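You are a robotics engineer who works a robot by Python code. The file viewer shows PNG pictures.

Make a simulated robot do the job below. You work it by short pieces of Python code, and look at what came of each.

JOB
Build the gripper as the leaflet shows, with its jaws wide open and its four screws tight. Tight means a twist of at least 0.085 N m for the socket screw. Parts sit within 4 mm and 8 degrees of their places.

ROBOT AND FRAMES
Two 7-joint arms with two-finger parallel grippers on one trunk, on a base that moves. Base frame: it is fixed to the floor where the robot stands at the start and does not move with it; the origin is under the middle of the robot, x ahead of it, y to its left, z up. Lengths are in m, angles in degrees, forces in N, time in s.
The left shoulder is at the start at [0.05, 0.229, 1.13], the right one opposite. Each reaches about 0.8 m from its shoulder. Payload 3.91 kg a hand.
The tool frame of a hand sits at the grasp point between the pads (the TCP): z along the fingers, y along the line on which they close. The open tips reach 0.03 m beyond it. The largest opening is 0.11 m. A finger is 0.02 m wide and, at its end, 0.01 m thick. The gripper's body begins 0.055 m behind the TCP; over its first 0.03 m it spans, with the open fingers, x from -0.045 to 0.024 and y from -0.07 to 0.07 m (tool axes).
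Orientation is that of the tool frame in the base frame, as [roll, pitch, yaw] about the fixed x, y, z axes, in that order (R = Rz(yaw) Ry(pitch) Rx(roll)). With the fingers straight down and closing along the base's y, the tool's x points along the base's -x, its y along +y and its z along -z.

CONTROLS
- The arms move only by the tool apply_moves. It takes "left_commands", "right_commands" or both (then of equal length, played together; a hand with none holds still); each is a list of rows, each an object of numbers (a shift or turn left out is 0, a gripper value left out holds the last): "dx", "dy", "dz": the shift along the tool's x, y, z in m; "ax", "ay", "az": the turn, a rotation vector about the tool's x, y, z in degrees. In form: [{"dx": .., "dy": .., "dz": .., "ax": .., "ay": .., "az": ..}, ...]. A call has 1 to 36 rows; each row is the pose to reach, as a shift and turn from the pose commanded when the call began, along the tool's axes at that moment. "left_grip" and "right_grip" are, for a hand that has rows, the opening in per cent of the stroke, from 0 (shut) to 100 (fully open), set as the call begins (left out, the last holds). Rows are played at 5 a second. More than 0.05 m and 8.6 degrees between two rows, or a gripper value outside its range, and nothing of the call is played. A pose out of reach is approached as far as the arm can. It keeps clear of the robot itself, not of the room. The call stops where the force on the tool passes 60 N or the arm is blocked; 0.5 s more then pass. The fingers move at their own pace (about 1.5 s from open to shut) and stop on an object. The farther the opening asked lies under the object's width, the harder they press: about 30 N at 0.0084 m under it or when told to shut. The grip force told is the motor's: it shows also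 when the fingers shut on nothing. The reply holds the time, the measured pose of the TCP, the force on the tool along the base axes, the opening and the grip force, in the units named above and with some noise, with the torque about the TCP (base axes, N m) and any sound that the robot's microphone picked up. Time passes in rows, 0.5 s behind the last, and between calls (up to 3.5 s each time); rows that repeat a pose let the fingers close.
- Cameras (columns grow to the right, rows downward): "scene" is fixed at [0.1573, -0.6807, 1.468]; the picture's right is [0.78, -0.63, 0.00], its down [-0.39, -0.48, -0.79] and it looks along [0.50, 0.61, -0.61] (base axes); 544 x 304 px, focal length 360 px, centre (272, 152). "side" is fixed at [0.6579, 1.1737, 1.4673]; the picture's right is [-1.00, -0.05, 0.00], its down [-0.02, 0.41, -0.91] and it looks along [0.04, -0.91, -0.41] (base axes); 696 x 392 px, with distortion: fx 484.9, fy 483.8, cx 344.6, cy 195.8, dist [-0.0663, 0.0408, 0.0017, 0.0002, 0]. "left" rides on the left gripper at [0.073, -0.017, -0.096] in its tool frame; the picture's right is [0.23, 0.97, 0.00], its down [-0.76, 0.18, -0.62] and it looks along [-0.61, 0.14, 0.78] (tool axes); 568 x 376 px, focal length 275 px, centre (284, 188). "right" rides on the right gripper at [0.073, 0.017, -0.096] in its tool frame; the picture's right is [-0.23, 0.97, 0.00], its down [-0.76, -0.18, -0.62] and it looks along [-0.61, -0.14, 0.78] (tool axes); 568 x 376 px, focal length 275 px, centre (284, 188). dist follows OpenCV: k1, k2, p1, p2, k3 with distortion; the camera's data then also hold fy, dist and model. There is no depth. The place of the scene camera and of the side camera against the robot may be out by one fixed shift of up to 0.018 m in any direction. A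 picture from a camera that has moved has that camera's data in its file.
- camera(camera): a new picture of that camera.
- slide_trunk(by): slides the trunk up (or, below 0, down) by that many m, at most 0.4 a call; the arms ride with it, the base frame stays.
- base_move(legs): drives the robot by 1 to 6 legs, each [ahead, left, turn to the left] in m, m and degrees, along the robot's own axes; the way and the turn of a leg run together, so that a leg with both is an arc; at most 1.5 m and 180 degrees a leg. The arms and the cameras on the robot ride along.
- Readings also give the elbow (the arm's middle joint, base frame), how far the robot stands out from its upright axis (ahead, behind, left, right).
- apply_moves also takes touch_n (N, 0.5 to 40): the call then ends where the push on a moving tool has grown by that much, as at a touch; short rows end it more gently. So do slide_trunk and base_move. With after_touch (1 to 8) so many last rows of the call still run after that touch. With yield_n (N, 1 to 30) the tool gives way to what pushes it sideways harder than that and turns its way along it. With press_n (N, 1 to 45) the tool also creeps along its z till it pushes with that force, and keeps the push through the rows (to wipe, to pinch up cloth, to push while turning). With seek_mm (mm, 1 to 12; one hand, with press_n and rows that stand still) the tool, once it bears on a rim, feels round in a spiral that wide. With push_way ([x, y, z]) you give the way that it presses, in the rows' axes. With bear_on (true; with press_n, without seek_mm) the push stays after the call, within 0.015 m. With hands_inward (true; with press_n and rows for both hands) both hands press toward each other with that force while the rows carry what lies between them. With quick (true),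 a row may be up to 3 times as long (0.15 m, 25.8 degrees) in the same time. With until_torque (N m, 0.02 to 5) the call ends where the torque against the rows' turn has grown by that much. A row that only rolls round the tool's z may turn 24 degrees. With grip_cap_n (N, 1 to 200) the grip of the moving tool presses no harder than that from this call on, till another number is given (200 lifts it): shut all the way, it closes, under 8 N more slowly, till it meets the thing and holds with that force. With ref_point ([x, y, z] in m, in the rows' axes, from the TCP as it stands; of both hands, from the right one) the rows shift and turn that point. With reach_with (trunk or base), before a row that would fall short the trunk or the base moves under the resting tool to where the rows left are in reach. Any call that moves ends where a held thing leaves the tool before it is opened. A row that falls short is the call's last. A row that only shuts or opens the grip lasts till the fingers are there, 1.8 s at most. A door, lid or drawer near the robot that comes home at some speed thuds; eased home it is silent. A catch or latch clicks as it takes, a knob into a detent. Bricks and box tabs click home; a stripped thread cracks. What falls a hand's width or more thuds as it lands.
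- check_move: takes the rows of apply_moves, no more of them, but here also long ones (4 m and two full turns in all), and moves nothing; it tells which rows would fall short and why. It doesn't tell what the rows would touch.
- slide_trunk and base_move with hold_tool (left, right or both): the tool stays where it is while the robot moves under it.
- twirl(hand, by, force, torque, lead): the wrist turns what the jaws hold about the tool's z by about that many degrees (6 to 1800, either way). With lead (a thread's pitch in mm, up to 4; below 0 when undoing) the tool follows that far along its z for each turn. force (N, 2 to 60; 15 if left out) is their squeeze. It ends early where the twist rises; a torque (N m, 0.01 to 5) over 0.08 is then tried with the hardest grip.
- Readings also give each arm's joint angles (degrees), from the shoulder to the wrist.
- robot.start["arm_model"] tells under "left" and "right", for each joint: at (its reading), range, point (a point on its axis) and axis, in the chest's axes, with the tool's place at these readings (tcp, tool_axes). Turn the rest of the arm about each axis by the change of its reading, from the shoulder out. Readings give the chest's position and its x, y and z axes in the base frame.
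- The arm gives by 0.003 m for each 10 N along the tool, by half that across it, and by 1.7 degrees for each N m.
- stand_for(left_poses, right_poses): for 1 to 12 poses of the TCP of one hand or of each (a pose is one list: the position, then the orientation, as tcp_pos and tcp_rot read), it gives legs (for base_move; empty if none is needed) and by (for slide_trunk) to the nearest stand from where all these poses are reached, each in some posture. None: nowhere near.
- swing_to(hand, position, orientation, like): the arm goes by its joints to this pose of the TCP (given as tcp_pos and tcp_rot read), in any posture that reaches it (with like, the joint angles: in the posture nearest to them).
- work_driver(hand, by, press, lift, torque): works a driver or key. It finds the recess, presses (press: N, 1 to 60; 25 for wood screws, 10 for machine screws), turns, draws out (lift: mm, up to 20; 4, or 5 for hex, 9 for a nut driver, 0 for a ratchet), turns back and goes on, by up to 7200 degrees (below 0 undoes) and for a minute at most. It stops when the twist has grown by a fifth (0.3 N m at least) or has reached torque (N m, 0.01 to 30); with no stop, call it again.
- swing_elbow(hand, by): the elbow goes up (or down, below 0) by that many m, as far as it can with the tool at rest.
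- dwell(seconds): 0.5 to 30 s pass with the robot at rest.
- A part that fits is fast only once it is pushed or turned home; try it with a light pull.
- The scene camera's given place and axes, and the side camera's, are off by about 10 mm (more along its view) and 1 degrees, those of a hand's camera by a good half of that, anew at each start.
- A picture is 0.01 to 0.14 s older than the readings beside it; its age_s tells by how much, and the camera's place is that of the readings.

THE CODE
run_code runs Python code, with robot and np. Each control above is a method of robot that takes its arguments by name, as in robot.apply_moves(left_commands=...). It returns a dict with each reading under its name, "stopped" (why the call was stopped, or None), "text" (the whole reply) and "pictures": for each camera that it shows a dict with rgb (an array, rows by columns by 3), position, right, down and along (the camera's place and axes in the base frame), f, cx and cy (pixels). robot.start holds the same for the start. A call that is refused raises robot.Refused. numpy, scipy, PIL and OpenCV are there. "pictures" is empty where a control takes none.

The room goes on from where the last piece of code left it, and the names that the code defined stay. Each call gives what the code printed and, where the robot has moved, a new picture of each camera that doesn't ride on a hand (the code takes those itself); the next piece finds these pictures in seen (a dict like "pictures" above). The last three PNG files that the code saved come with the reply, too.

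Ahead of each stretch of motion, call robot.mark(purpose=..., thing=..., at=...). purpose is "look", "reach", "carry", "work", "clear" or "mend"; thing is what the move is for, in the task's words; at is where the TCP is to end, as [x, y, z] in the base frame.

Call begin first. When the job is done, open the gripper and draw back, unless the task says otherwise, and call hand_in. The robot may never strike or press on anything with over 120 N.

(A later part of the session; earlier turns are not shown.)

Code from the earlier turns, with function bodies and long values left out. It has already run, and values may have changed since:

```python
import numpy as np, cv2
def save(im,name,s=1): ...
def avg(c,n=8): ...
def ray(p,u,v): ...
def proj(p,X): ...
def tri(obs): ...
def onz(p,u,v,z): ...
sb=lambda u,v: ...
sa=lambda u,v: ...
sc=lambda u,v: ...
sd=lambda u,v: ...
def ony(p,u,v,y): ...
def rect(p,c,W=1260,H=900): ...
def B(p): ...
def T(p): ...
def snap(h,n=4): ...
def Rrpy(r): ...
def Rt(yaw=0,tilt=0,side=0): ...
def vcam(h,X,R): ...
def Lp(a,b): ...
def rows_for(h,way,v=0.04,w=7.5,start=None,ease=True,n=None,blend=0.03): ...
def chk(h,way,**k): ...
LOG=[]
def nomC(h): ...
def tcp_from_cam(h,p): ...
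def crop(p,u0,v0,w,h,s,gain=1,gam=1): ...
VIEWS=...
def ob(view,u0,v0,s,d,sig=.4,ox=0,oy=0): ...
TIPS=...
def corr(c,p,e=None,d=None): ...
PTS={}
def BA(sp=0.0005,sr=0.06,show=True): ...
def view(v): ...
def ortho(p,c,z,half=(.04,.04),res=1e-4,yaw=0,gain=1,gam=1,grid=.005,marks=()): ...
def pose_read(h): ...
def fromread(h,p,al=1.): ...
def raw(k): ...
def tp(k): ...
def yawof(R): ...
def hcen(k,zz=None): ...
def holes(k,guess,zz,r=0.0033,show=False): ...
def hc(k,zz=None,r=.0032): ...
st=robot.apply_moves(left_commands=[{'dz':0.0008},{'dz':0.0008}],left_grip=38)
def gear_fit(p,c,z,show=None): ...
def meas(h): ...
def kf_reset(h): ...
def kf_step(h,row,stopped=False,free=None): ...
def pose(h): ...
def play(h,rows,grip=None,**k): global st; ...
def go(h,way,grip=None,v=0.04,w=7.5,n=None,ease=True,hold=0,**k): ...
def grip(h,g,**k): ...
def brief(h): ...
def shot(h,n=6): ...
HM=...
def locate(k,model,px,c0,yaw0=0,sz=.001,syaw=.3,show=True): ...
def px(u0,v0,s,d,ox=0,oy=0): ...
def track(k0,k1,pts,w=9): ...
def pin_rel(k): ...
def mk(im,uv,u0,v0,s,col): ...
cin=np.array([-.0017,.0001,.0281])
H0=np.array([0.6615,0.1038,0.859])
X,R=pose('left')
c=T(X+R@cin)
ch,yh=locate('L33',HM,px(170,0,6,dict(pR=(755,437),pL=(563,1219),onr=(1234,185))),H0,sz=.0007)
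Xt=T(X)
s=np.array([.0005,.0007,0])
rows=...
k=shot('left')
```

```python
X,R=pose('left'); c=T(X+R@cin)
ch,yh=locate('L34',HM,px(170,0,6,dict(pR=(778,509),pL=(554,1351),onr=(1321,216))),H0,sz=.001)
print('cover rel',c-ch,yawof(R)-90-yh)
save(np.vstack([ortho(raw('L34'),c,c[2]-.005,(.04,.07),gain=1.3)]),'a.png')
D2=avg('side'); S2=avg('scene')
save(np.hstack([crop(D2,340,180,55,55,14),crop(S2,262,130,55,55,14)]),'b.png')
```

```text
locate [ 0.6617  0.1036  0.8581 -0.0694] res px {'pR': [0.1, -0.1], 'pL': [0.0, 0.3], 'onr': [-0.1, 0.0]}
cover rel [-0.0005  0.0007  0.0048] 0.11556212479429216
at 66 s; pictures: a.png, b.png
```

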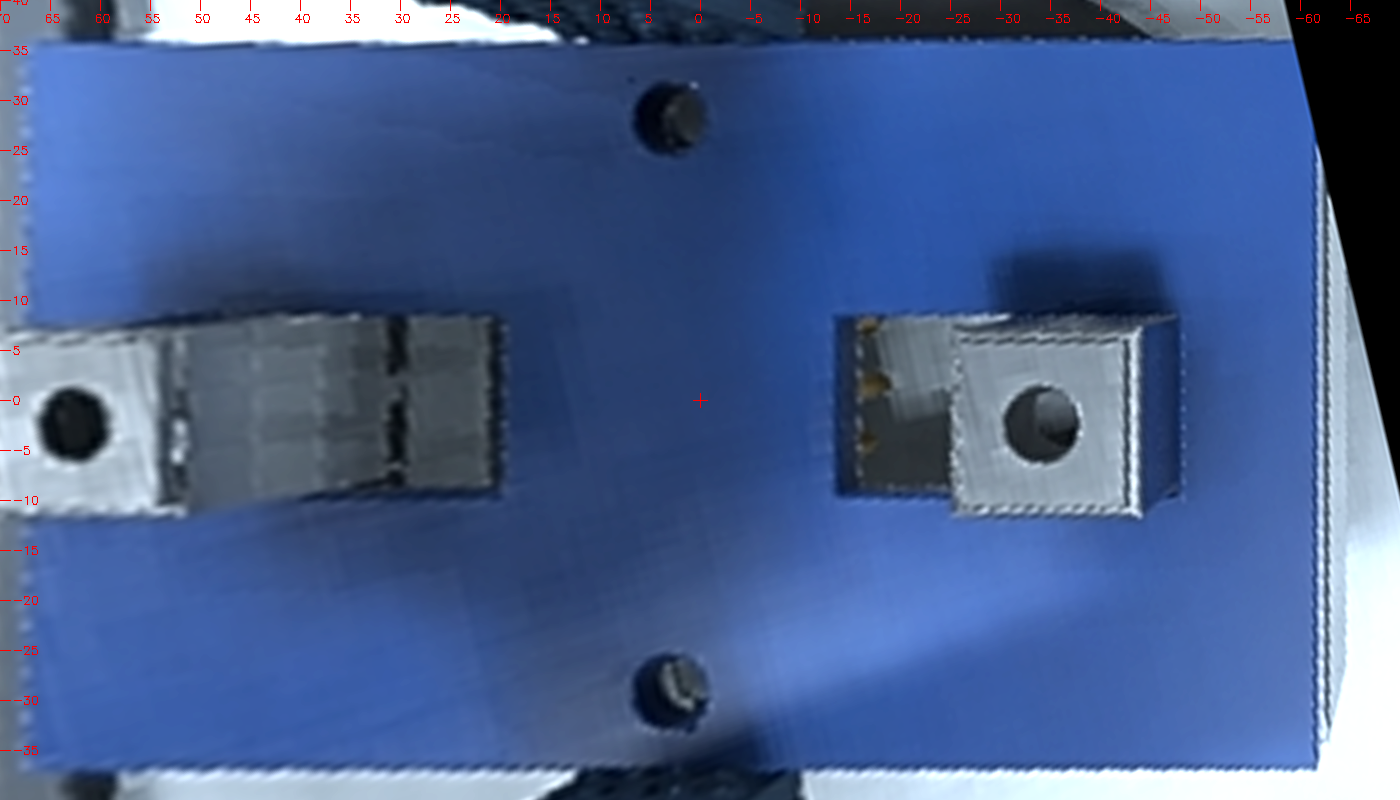

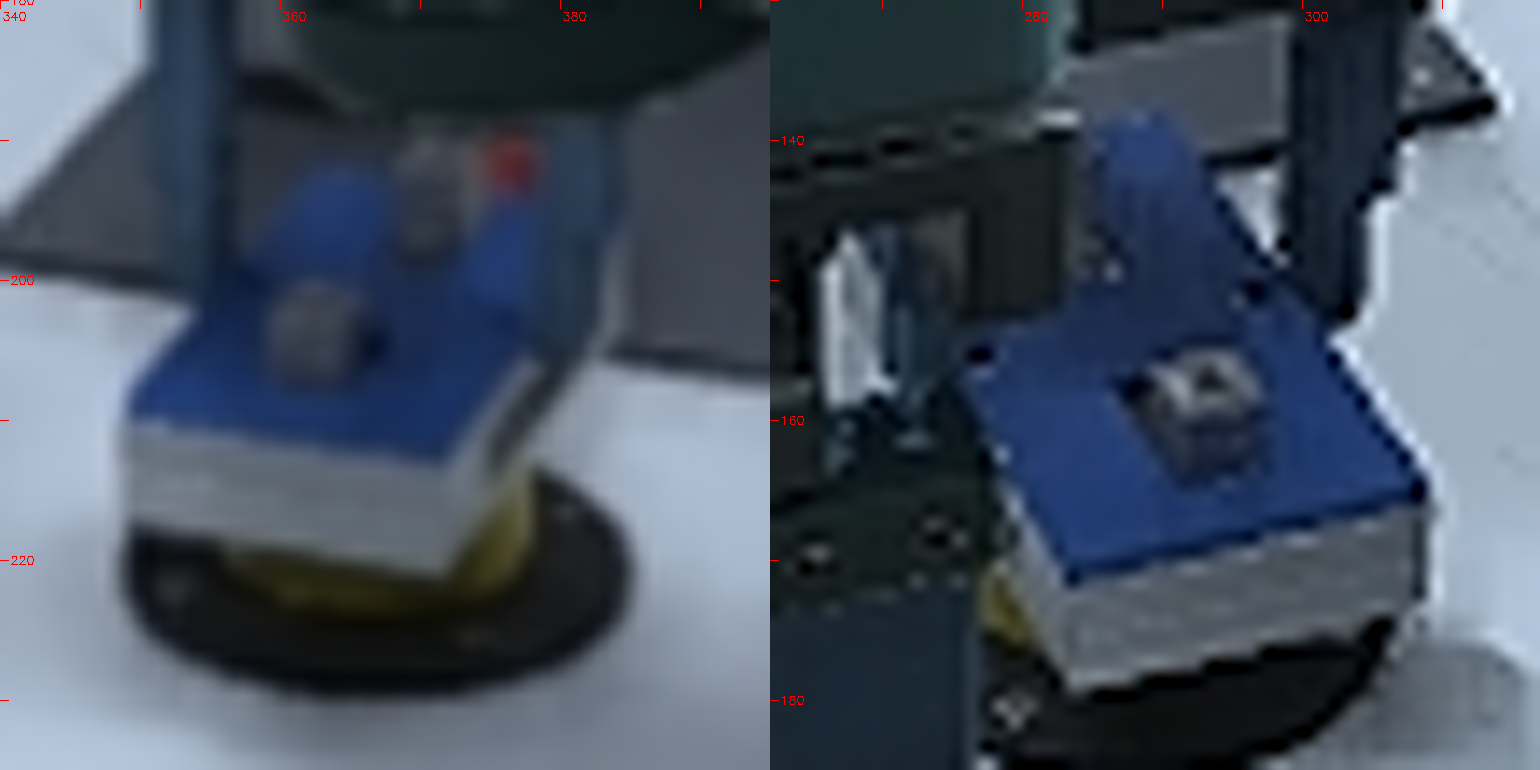

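```python
Xt=T(X)
go('left',[(B(Xt+[0,0,.0008]),R),(B(Xt+[.0003,-.0005,.0008]),R)],n=3,ease=False)
k=shot('left'); save(crop(VIEWS[k][1],170,0,260,240,6,gain=1.2),'a.png')
ref34=px(170,0,6,dict(pR=(778,509),pL=(554,1351)))
X,R=pose('left'); c=T(X+R@cin)
t=track('L34',k,ref34,9); print(t,ref34)
ch2,yh=locate(k,HM,t,ch,sz=.0003)
print('cover rel',c-ch2,yawof(R)-90-yh)
```

```text
left t 67.0 T [0.6617 0.102  0.892 ] meas [0.662  0.1017 0.8923] rpy [-0.07 -0.1  90.03] F [0.2 0.1 0.2] M [-0.03 -0.04  0.02] w 0.0695 g 29.5 j7 -18.3
view L35
{'pR': (np.float32(300.52774), np.float32(87.93824)), 'pL': (np.float32(263.15866), np.float32(226.28952))} {'pR': (299.66666666666663, 84.83333333333333), 'pL': (262.3333333333333, 225.16666666666666)}
locate [ 0.6614  0.1045  0.8582 -0.0794] res px {'pR': [-0.1, 0.1], 'pL': [0.1, -0.1]}
cover rel [ 0.0003 -0.0008  0.0057] 0.11442163394544791
at 67 s; pictures: scene, side, a.png
```

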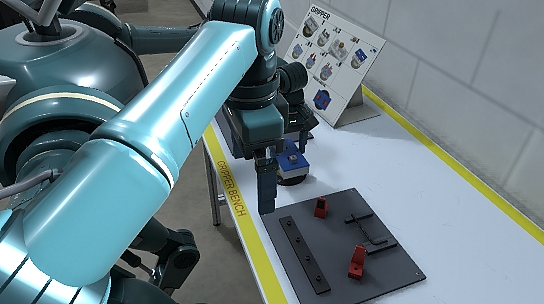

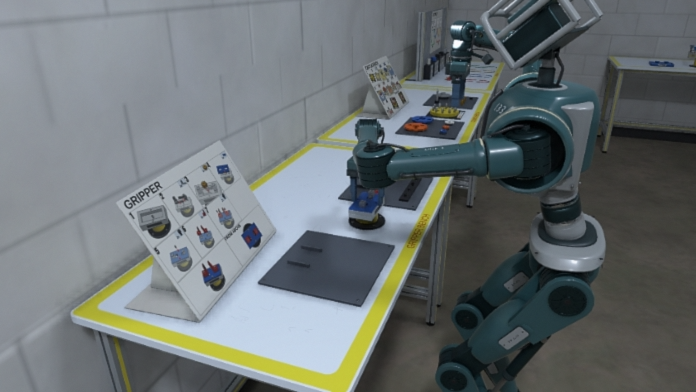

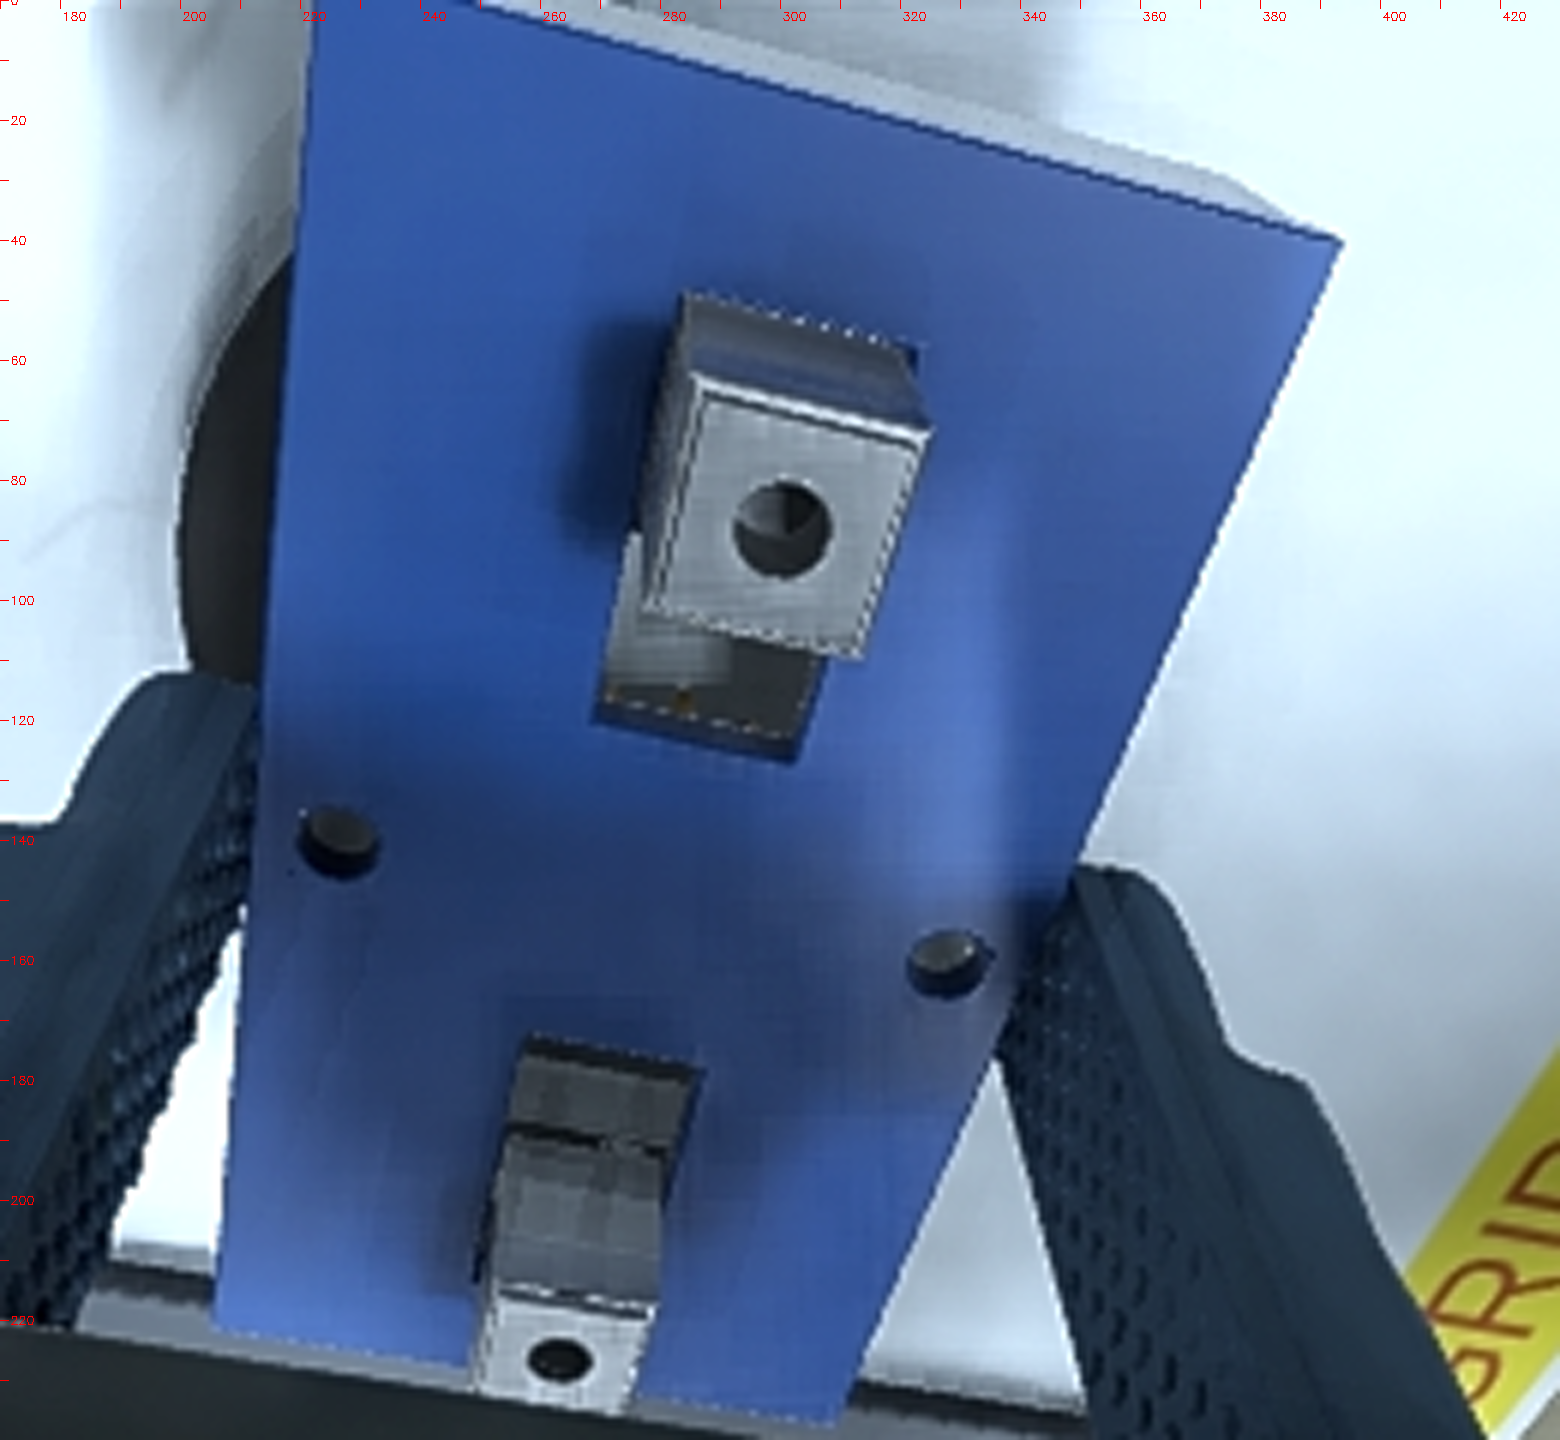

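```python
Xt=T(X)
go('left',[(B(Xt+[-.0001,.0005,0]),R),(B(Xt+[-.0001,.0005,-.0007]),R)],n=3,ease=False)
k=shot('left'); save(crop(VIEWS[k][1],170,0,260,240,6,gain=1.2),'a.png')
X,R=pose('left'); c=T(X+R@cin)
t=track('L34',k,ref34,9); print(t,ref34)
ch2,yh=locate(k,HM,t,c-[0,0,.005],sz=.001)
print('cover rel',c-ch2,yawof(R)-90-yh)
```

```text
left t 67.7 T [0.6617 0.1023 0.8916] meas [0.662  0.1016 0.8923] rpy [-0.07 -0.1  90.03] F [0.5 0.5 1.8] M [ 0.02 -0.1   0.03] w 0.0695 g 29.7 j7 -18.3
view L36
{'pR': (np.float32(300.4054), np.float32(88.07648)), 'pL': (np.float32(263.10556), np.float32(226.3461))} {'pR': (299.66666666666663, 84.83333333333333), 'pL': (262.3333333333333, 225.16666666666666)}
locate [ 0.6614  0.1047  0.8581 -0.0721] res px {'pR': [-0.0, -0.0], 'pL': [0.0, 0.1]}
cover rel [ 0.0002 -0.0007  0.0054] 0.09915018225848363
at 68 s; pictures: scene, side, a.png
```

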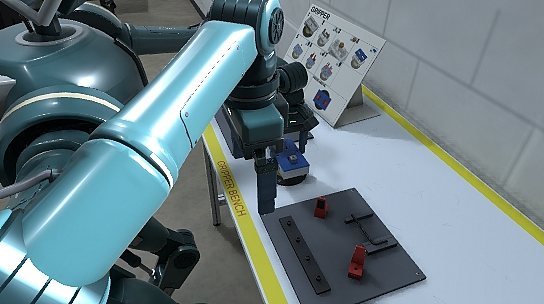

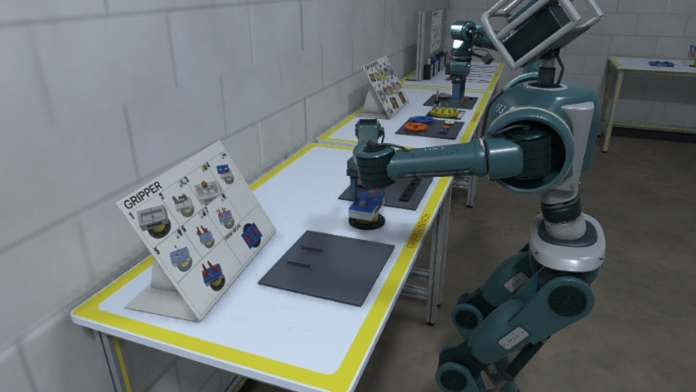

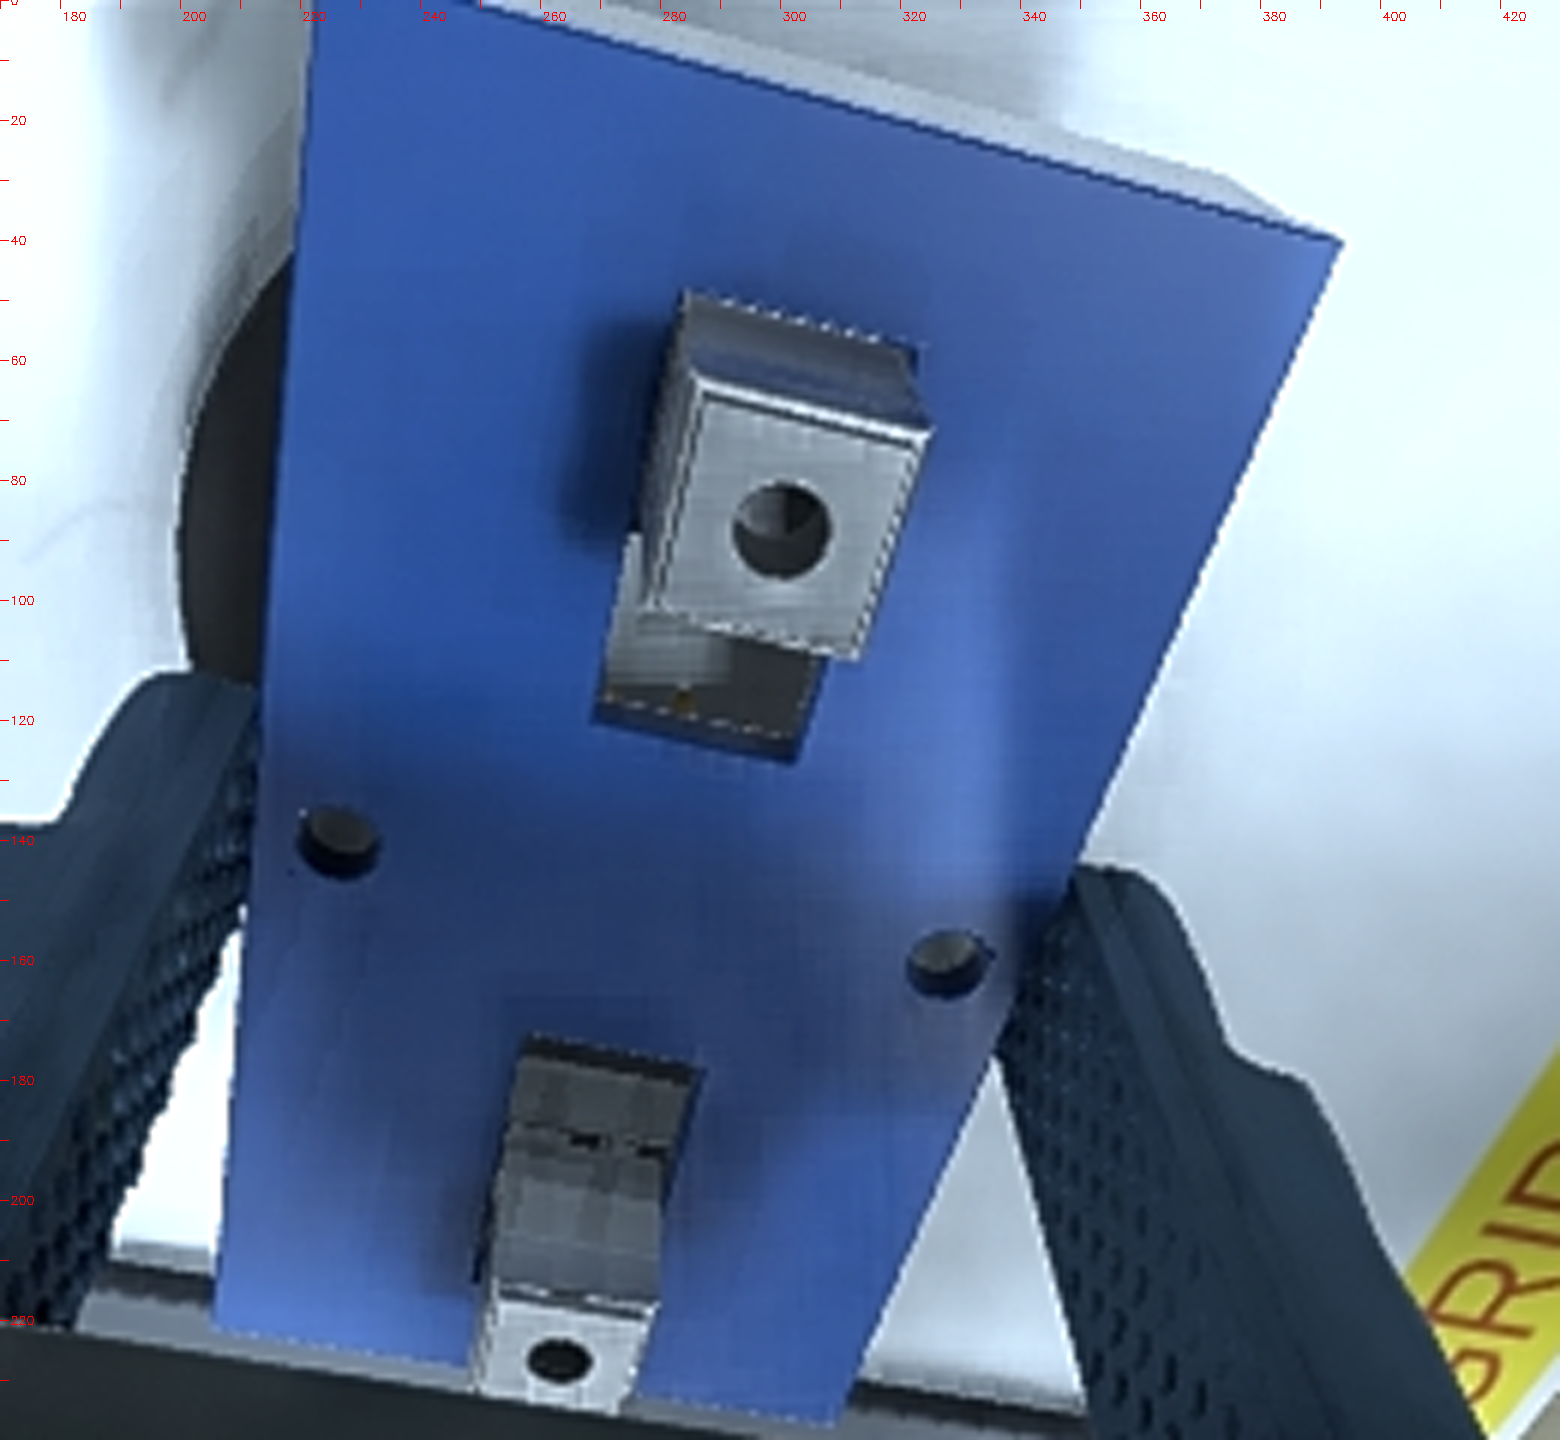

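```python
X,R=pose('left'); Xt=T(X)
go('left',[(B(Xt+[0,.0005,.0003]),R)],n=2,ease=False)
k=shot('left'); save(crop(VIEWS[k][1],170,0,260,240,6,gain=1.2),'a.png')
def shift(k0,k1,pts,zs,w=9):
    "hand shift from k0 to k1 (table frame), assuming the same height"
    t=track(k0,k1,pts,w); p=raw(k0)
    return {n:((T(onz(p,*pts[n],zs[n]))-T(onz(p,*t[n],zs[n])))[:2]*1e3).round(2) for n in pts}
pts=px(170,0,6,dict(pR=(778,509),pL=(554,1351),hb=(1208,155)))
for kk in ('L36',k): print(kk,shift('L34',kk,pts,dict(pR=.880,pL=.880,hb=.838),6))
```

```text
left t 68.2 T [0.6618 0.1025 0.892 ] meas [0.662  0.1016 0.8923] rpy [-0.07 -0.1  90.02] F [-1.   0.7  2.4] M [-0.14 -0.11  0.06] w 0.0695 g 29.9 j7 -18.3
view L37
L36 {'pR': array([ 0.54, -1.17]), 'pL': array([ 0.62, -1.2 ]), 'hb': array([-1.83, -1.27])}
L37 {'pR': array([ 0.53, -1.17]), 'pL': array([ 0.62, -1.21]), 'hb': array([ 0.13, -1.24])}
at 68 s; pictures: scene, side, a.png
```

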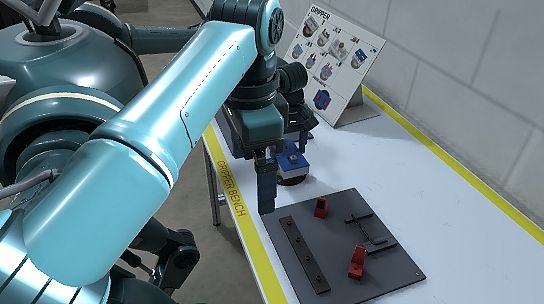

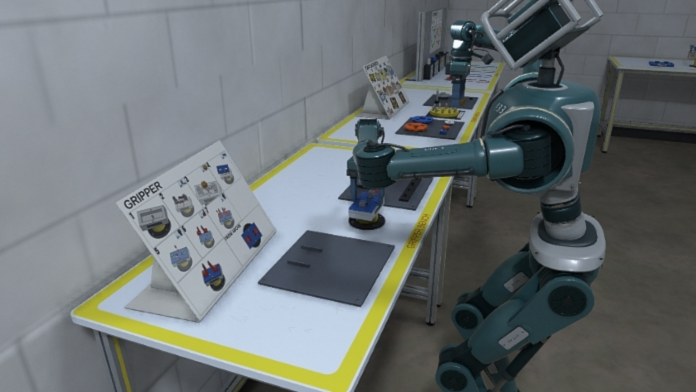

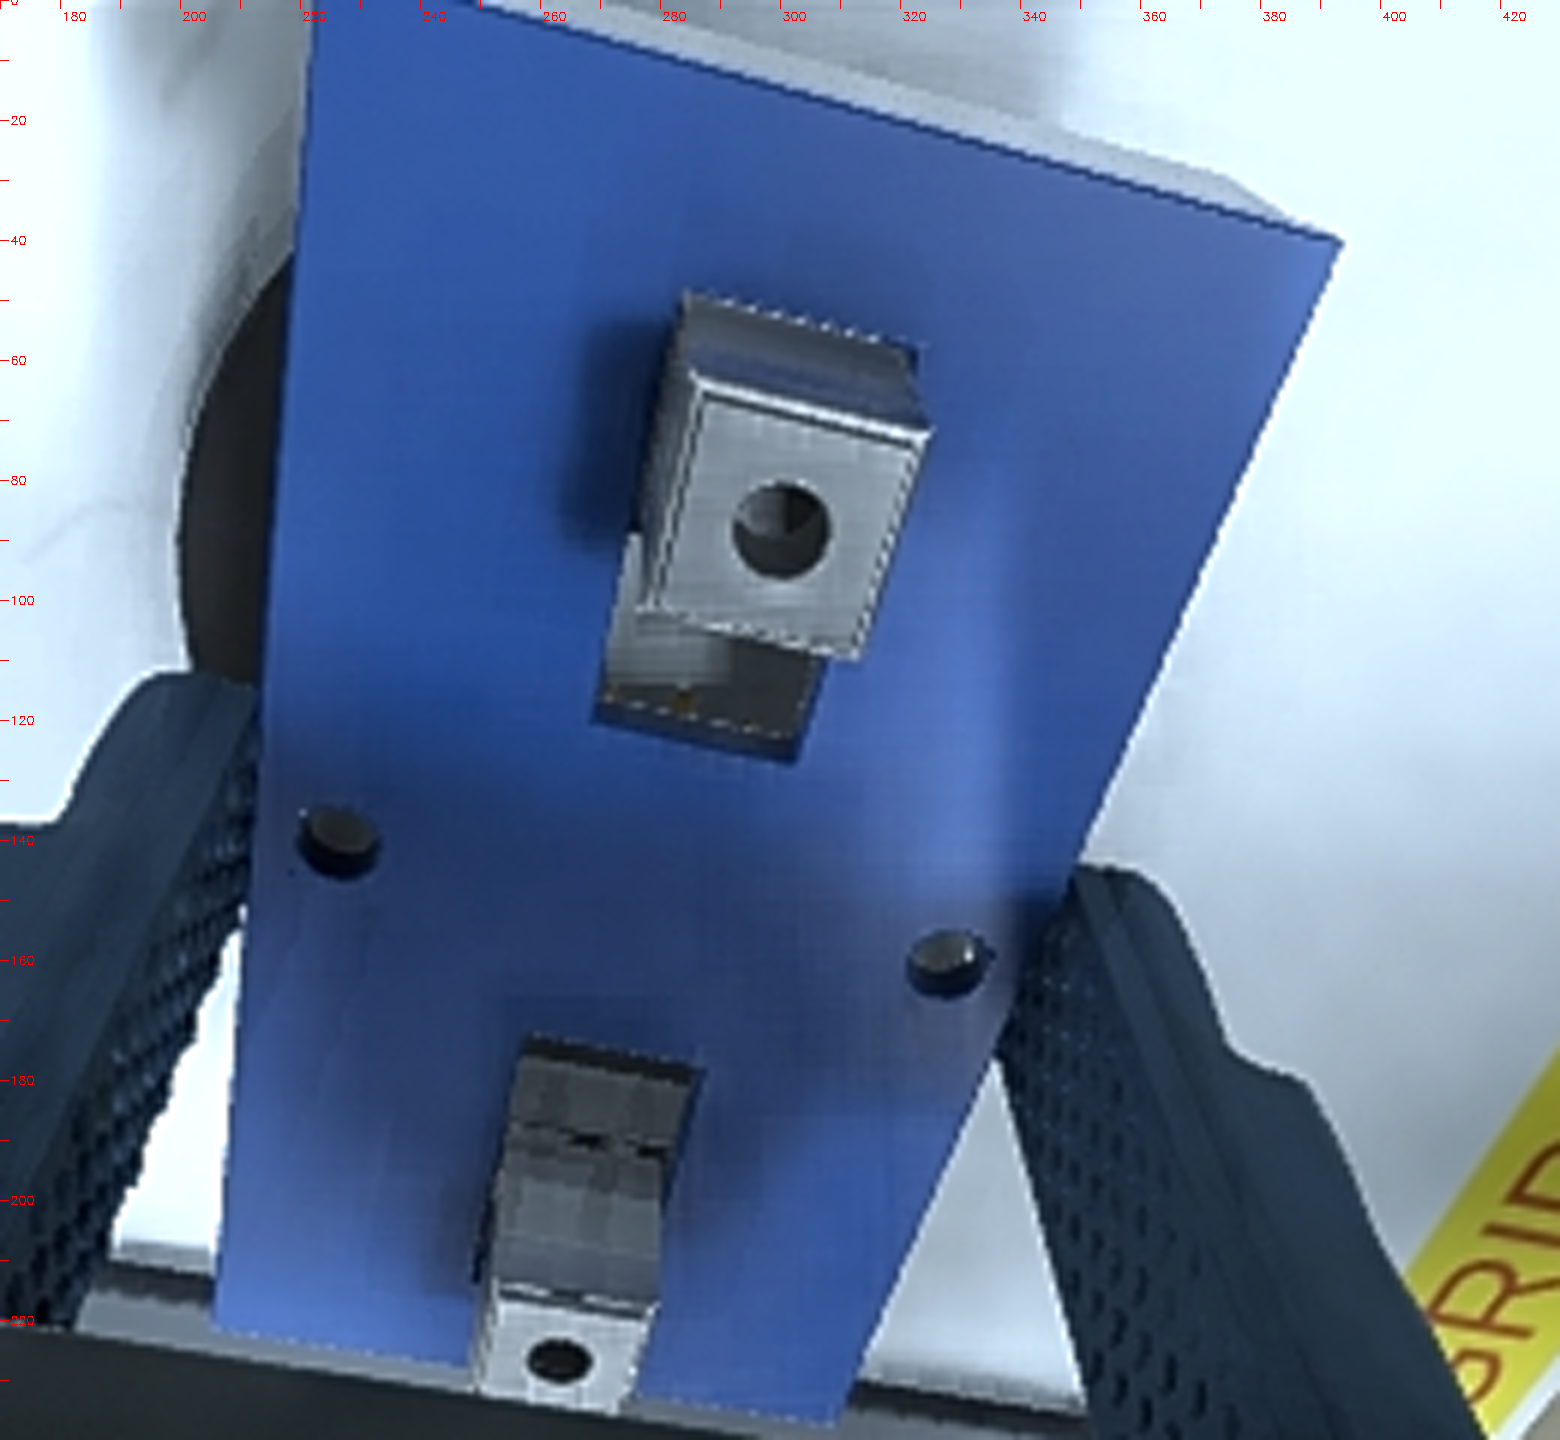

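```python
kR=shot('right',8); pr=VIEWS[kR][1]
save(crop(pr,240,50,328,180,5,gain=1.5),'a.png')
save(np.hstack([crop(pr,110,140,100,130,7,gain=1.8,gam=.8),crop(pr,380,90,100,130,7,gain=1.8,gam=.8)]),'b.png')
save(crop(VIEWS['L1'][1],0,0,210,200,6,gain=1.5),'c.png')
q=vcam('right',np.zeros(3),np.eye(3))
for x in (-.01,.01):
    for y in (-.055,.055): print(x,y,proj(q,[[x,y,.03]]))
```

```text
view R2
-0.01 -0.055 [[195.024  183.8396]]
-0.01 0.055 [[391.4193 145.7467]]
0.01 -0.055 [[179.1113 154.8791]]
0.01 0.055 [[391.8132 109.8089]]
at 68 s; pictures: a.png, b.png, c.png
```

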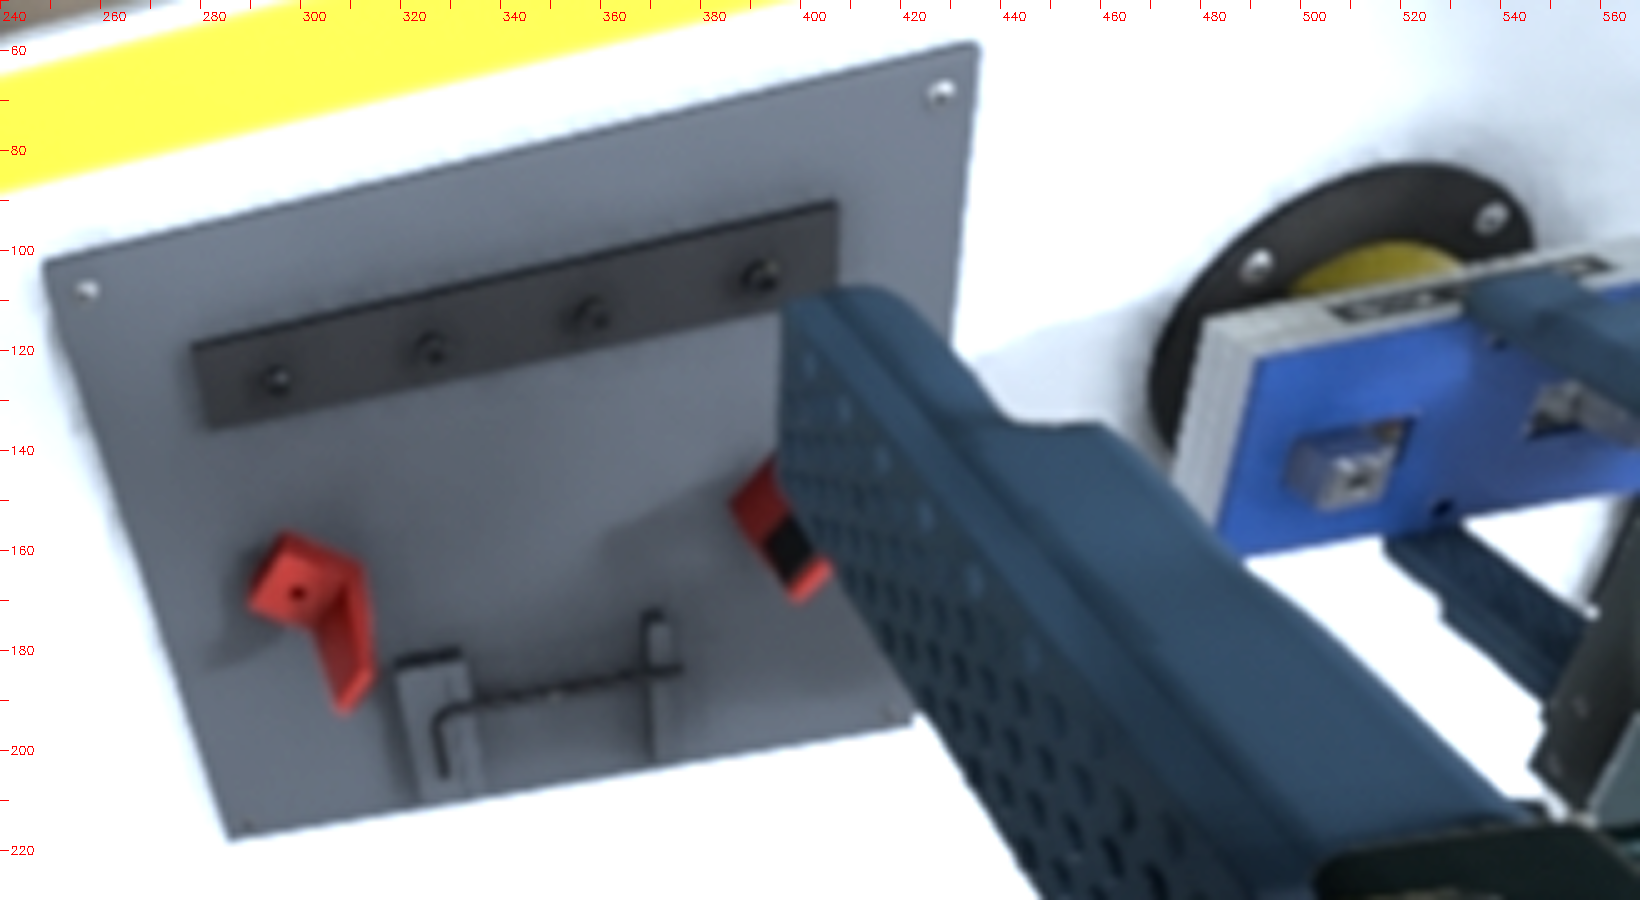

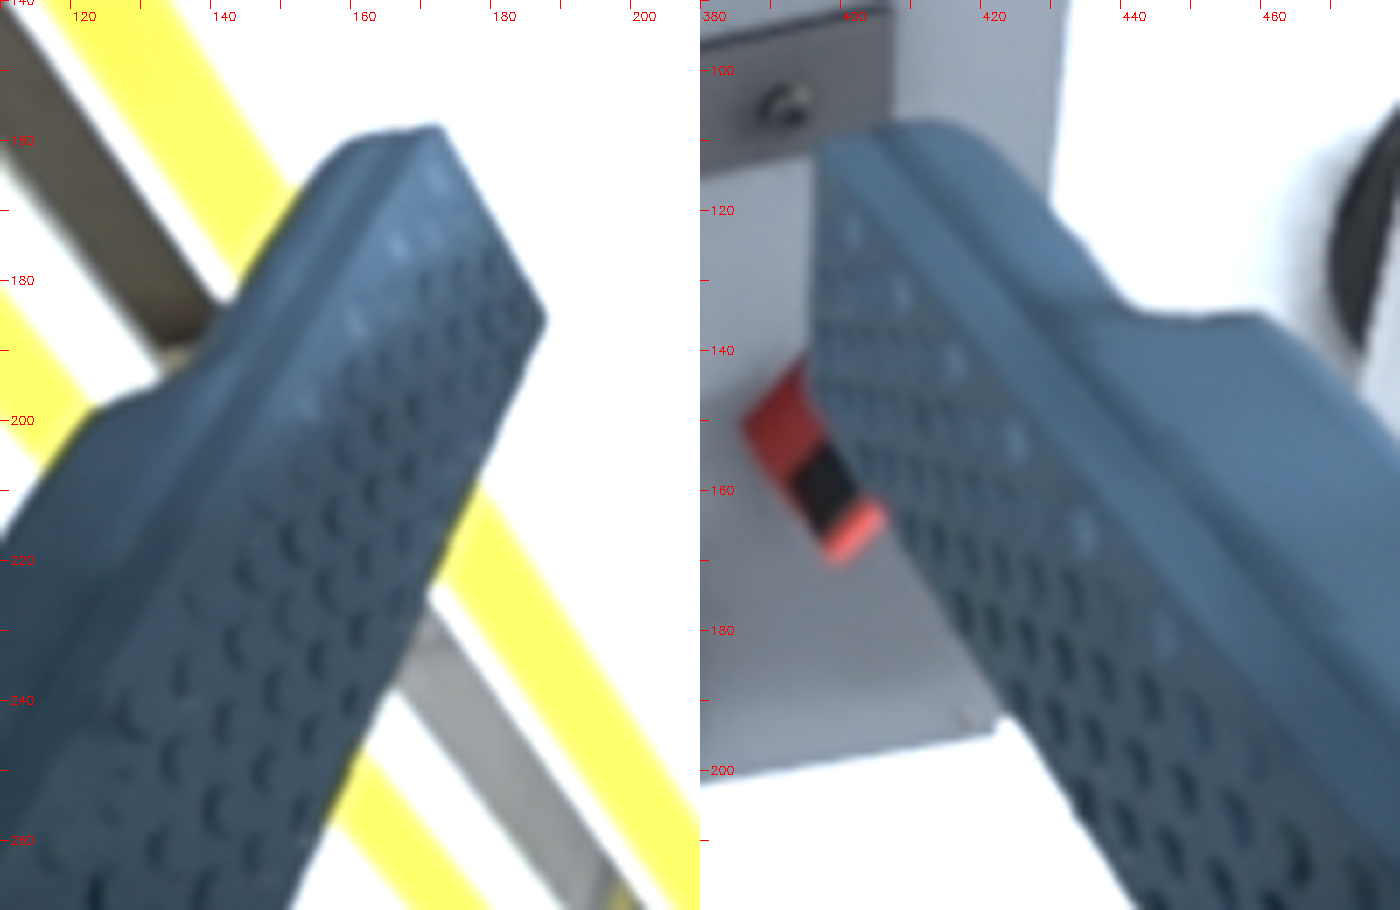

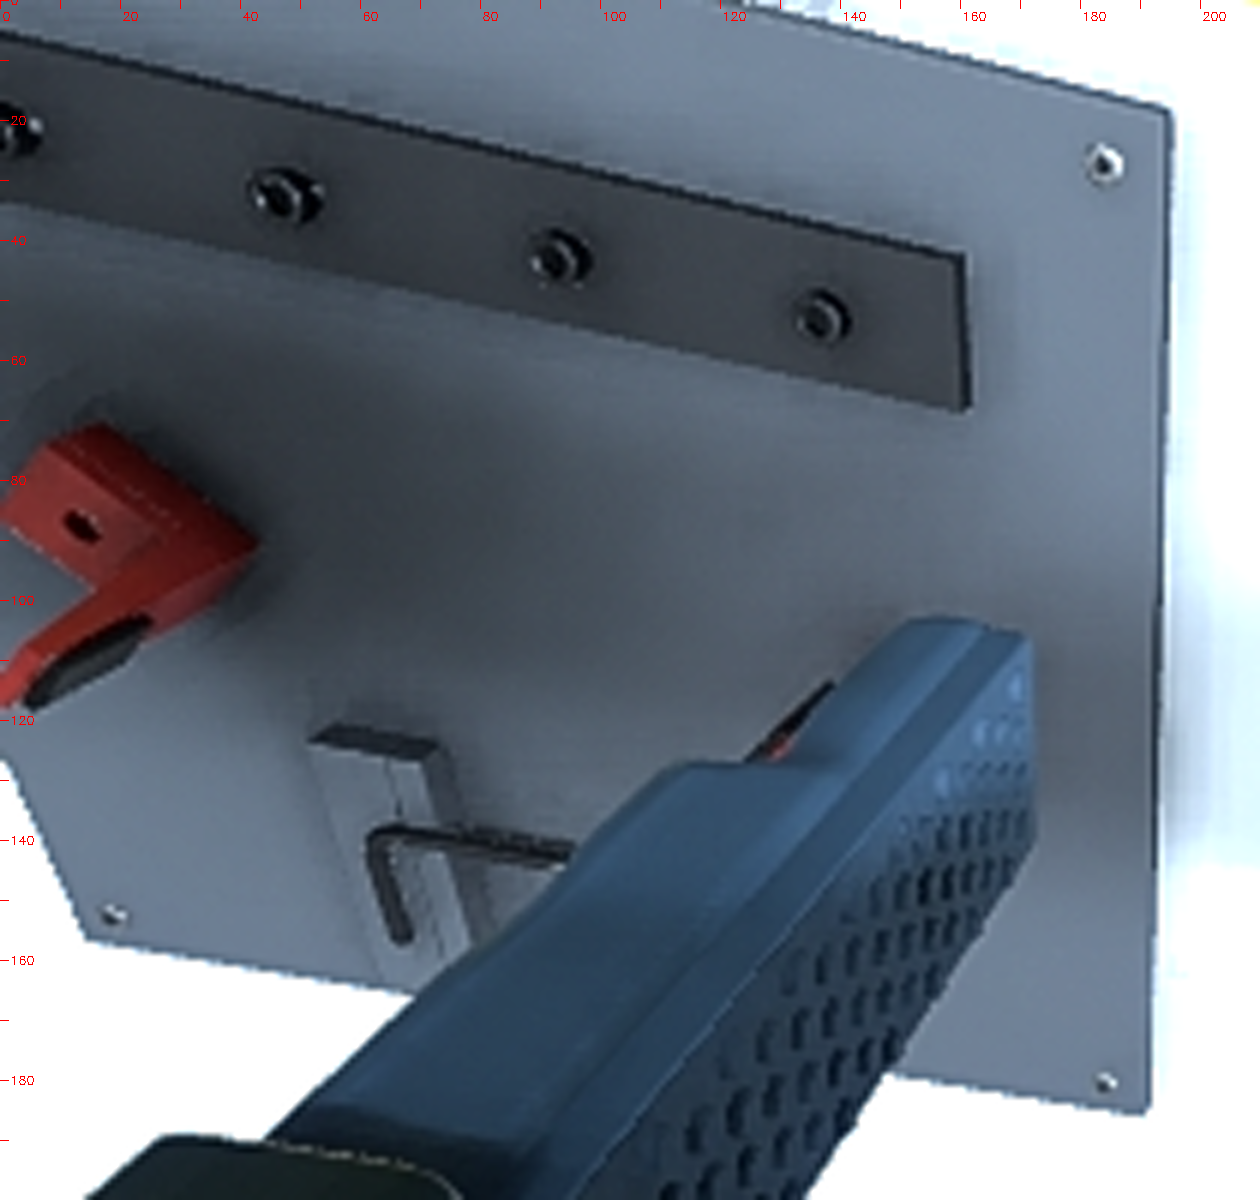

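```python
TIPS['right']=[((.01,-.055),(172.9,157.4)),((-.01,-.055),(188.4,185.7)),((.01,.055),(396.3,110.)),((-.01,.055),(395.4,145.))]
ob('L1',0,0,6,dict(s1=(822,322),s2=(553,262),s3=(278,200),nnl=(1104,163),nfl=(1104,1083),nfr=(113,916),j2=(81,524),ks=(402,939),st1=(958,265)))
ob('R2',240,50,5,dict(s1=(767,280),s2=(595,318),s3=(435,354),s4=(277,382),nnl=(941,94),nfl=(888,713),nfr=(247,825),nnr=(87,291),b1=(1257,265),b2=(1492,218),j2=(297,593),pR=(1359,481),ks=(445,777),kl=(682,668)),sig=.5)
ob('S',250,180,7,dict(s1=(272,297),s2=(334,415),s3=(401,543),s4=(479,684),nnl=(101,241),nfl=(715,73),nfr=(1175,654),j2=(740,620),ks=(962,428),kl=(712,240)),sig=.5)
ob('L14',100,0,4,dict(s1=(1254,812)),sig=.4)
ob('L34',170,0,6,dict(pR=(778,509))); ob('L21',130,0,5,dict(pR=(967,423),hf=(522,583),pfr=(801,136),onr=(1376,307),ofl=(303,962)),sig=.35)
BA(sp=.0005,sr=.05)
for n in ('s1','s2','s3','s4','nnl','nfl','nfr','j2','ks','kl','pR','hf','hn','mnr','b1'): print(n,T(PTS[n]))
```

```text
cost 107.41320643066585 217 tip [-0.0004 -0.0002]
left [ 2.   3.3 -1.9] [0.29 0.2  0.2 ] +- [0.3 0.7 0.8] [0.1  0.08 0.08]
right [ 0.3 -0.7  7. ] [ 0.26  0.2  -0.11] +- [0.4 0.8 0.9] [0.16 0.12 0.11]
scene [-2.3 10.9 29.4] [ 0.34 -0.39 -0.49] +- [3.4 4.2 3.2] [0.24 0.2  0.23]
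side [-4.9  3.1 -8.3] [-0.34 -0.06  0.88] +- [8.8 9.1 8.8] [0.41 0.38 0.59]
{'D': [0.0, 0.0, 0.0], 'L0': [0.3, 0.4, -0.3], 'L1': [0.2, 0.4, 0.3], 'L11': [0.0, -0.1, -0.1], 'L12': [-0.4, -0.6, 0.0], 'L14': [-0.1, 0.3, -0.5], 'L21': [0.4, -0.1, 0.2], 'L29': [0.8, -0.1, -0.2], 'L3': [-0.3, 0.8, -0.2], 'L34': [0.1, 0.0, 0.0], 'L4': [-0.7, 0.5, 0.7], 'L5': [0.2, -0.2, -0.1], 'L7': [-0.7, -0.3, -0.0], 'L8': [0.3, -0.5, -0.0], 'R2': [-0.0, -0.1, -0.1], 'S': [0.0, 0.0, -0.0]}
s1 [ 0.5928 -0.0812  0.8206]
s2 [ 0.5928 -0.1319  0.8206]
s3 [ 0.5927 -0.1815  0.8212]
s4 [ 0.5925 -0.2309  0.819 ]
nnl [ 0.5537 -0.0288  0.8076]
nfl [ 0.7889 -0.0284  0.8071]
nfr [ 0.79   -0.2841  0.8067]
j2 [ 0.6695 -0.2402  0.8231]
ks [ 0.7708 -0.2018  0.8195]
kl [ 0.7372 -0.1095  0.8206]
pR [0.6619 0.063  0.8815]
hf [0.6895 0.1033 0.8594]
hn [0.6345 0.1033 0.8599]
mnr [0.5537 0.2352 0.8066]
b1 [0.6288 0.0703 0.808 ]
at 68 s; pictures: none, as the robot has not moved
```

```python
def nrows(h,way,v,w): return len(rows_for(h,way,v=v,w=w))
def go2(wl,wr,gl=None,gr=None,v=0.035,w=7.5,**k):
    global st
    n=max(nrows('left',wl,v,w),nrows('right',wr,v,w))
    rl=rows_for('left',wl,v=v,w=w,n=n); rr=rows_for('right',wr,v=v,w=w,n=n)
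    a=dict(left_commands=rl,right_commands=rr)
    if gl is not None:a['left_grip']=gl
    if gr is not None:a['right_grip']=gr
    st=robot.apply_moves(**a,**k); LOG.append({x:y for x,y in st.items() if x!='pictures'})
    for h,r in(('left',rl),('right',rr)): kf_step(h,r[-1],bool(st['stopped'])); brief(h)
robot.mark(purpose='clear',thing='the cover',at=list(B([0.60,0.36,0.99])))
grip('left',78)
k=shot('left'); save(crop(VIEWS[k][1],170,0,260,240,4,gain=1.2),'a.png')
X,R=pose('left'); Xt=T(X); s1=T(PTS['s1'])
robot.mark(purpose='reach',thing='the first screw',at=list(B([s1[0],s1[1],0.848])))
go2([(B(Xt+[0,0,.04]),R),(B([0.64,0.22,0.975]),Rt(90)),(B([0.60,0.36,0.99]),Rt(90))],[(B([0.57,-0.11,0.95]),Rt(0)),(B([s1[0],s1[1],0.875]),Rt(0))],gr=22)
k=shot('right'); save(crop(VIEWS[k][1],140,0,300,240,5,gain=1.3),'b.png')
```

```text
left t 69.0 T [0.6618 0.1025 0.892 ] meas [0.6614 0.103  0.8909] rpy [-0.07 -0.1  90.02] F [-0.7 -0.4  0.5] M [-0.01 -0.01  0.01] w 0.0863 g 0.1 j7 -18.2
view L38
left t 71.6 T [0.5998 0.3598 0.9893] meas [0.5996 0.3597 0.9886] rpy [-0.03  0.01 89.97] F [-0.1  0.2  0.5] M [ 0.02 -0.02 -0.01] w 0.0863 g 0.0 j7 -36.1
right t 71.6 T [ 0.5926 -0.0807  0.8739] meas [ 0.5926 -0.0805  0.8733] rpy [-0.09  0.03  0.02] F [ 0.5  0.7 -0.2] M [ 0.    0.02 -0.03] w 0.0247 g 0.1 j7 -111.5
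view R3
at 72 s; pictures: scene, side, a.png, b.png
```

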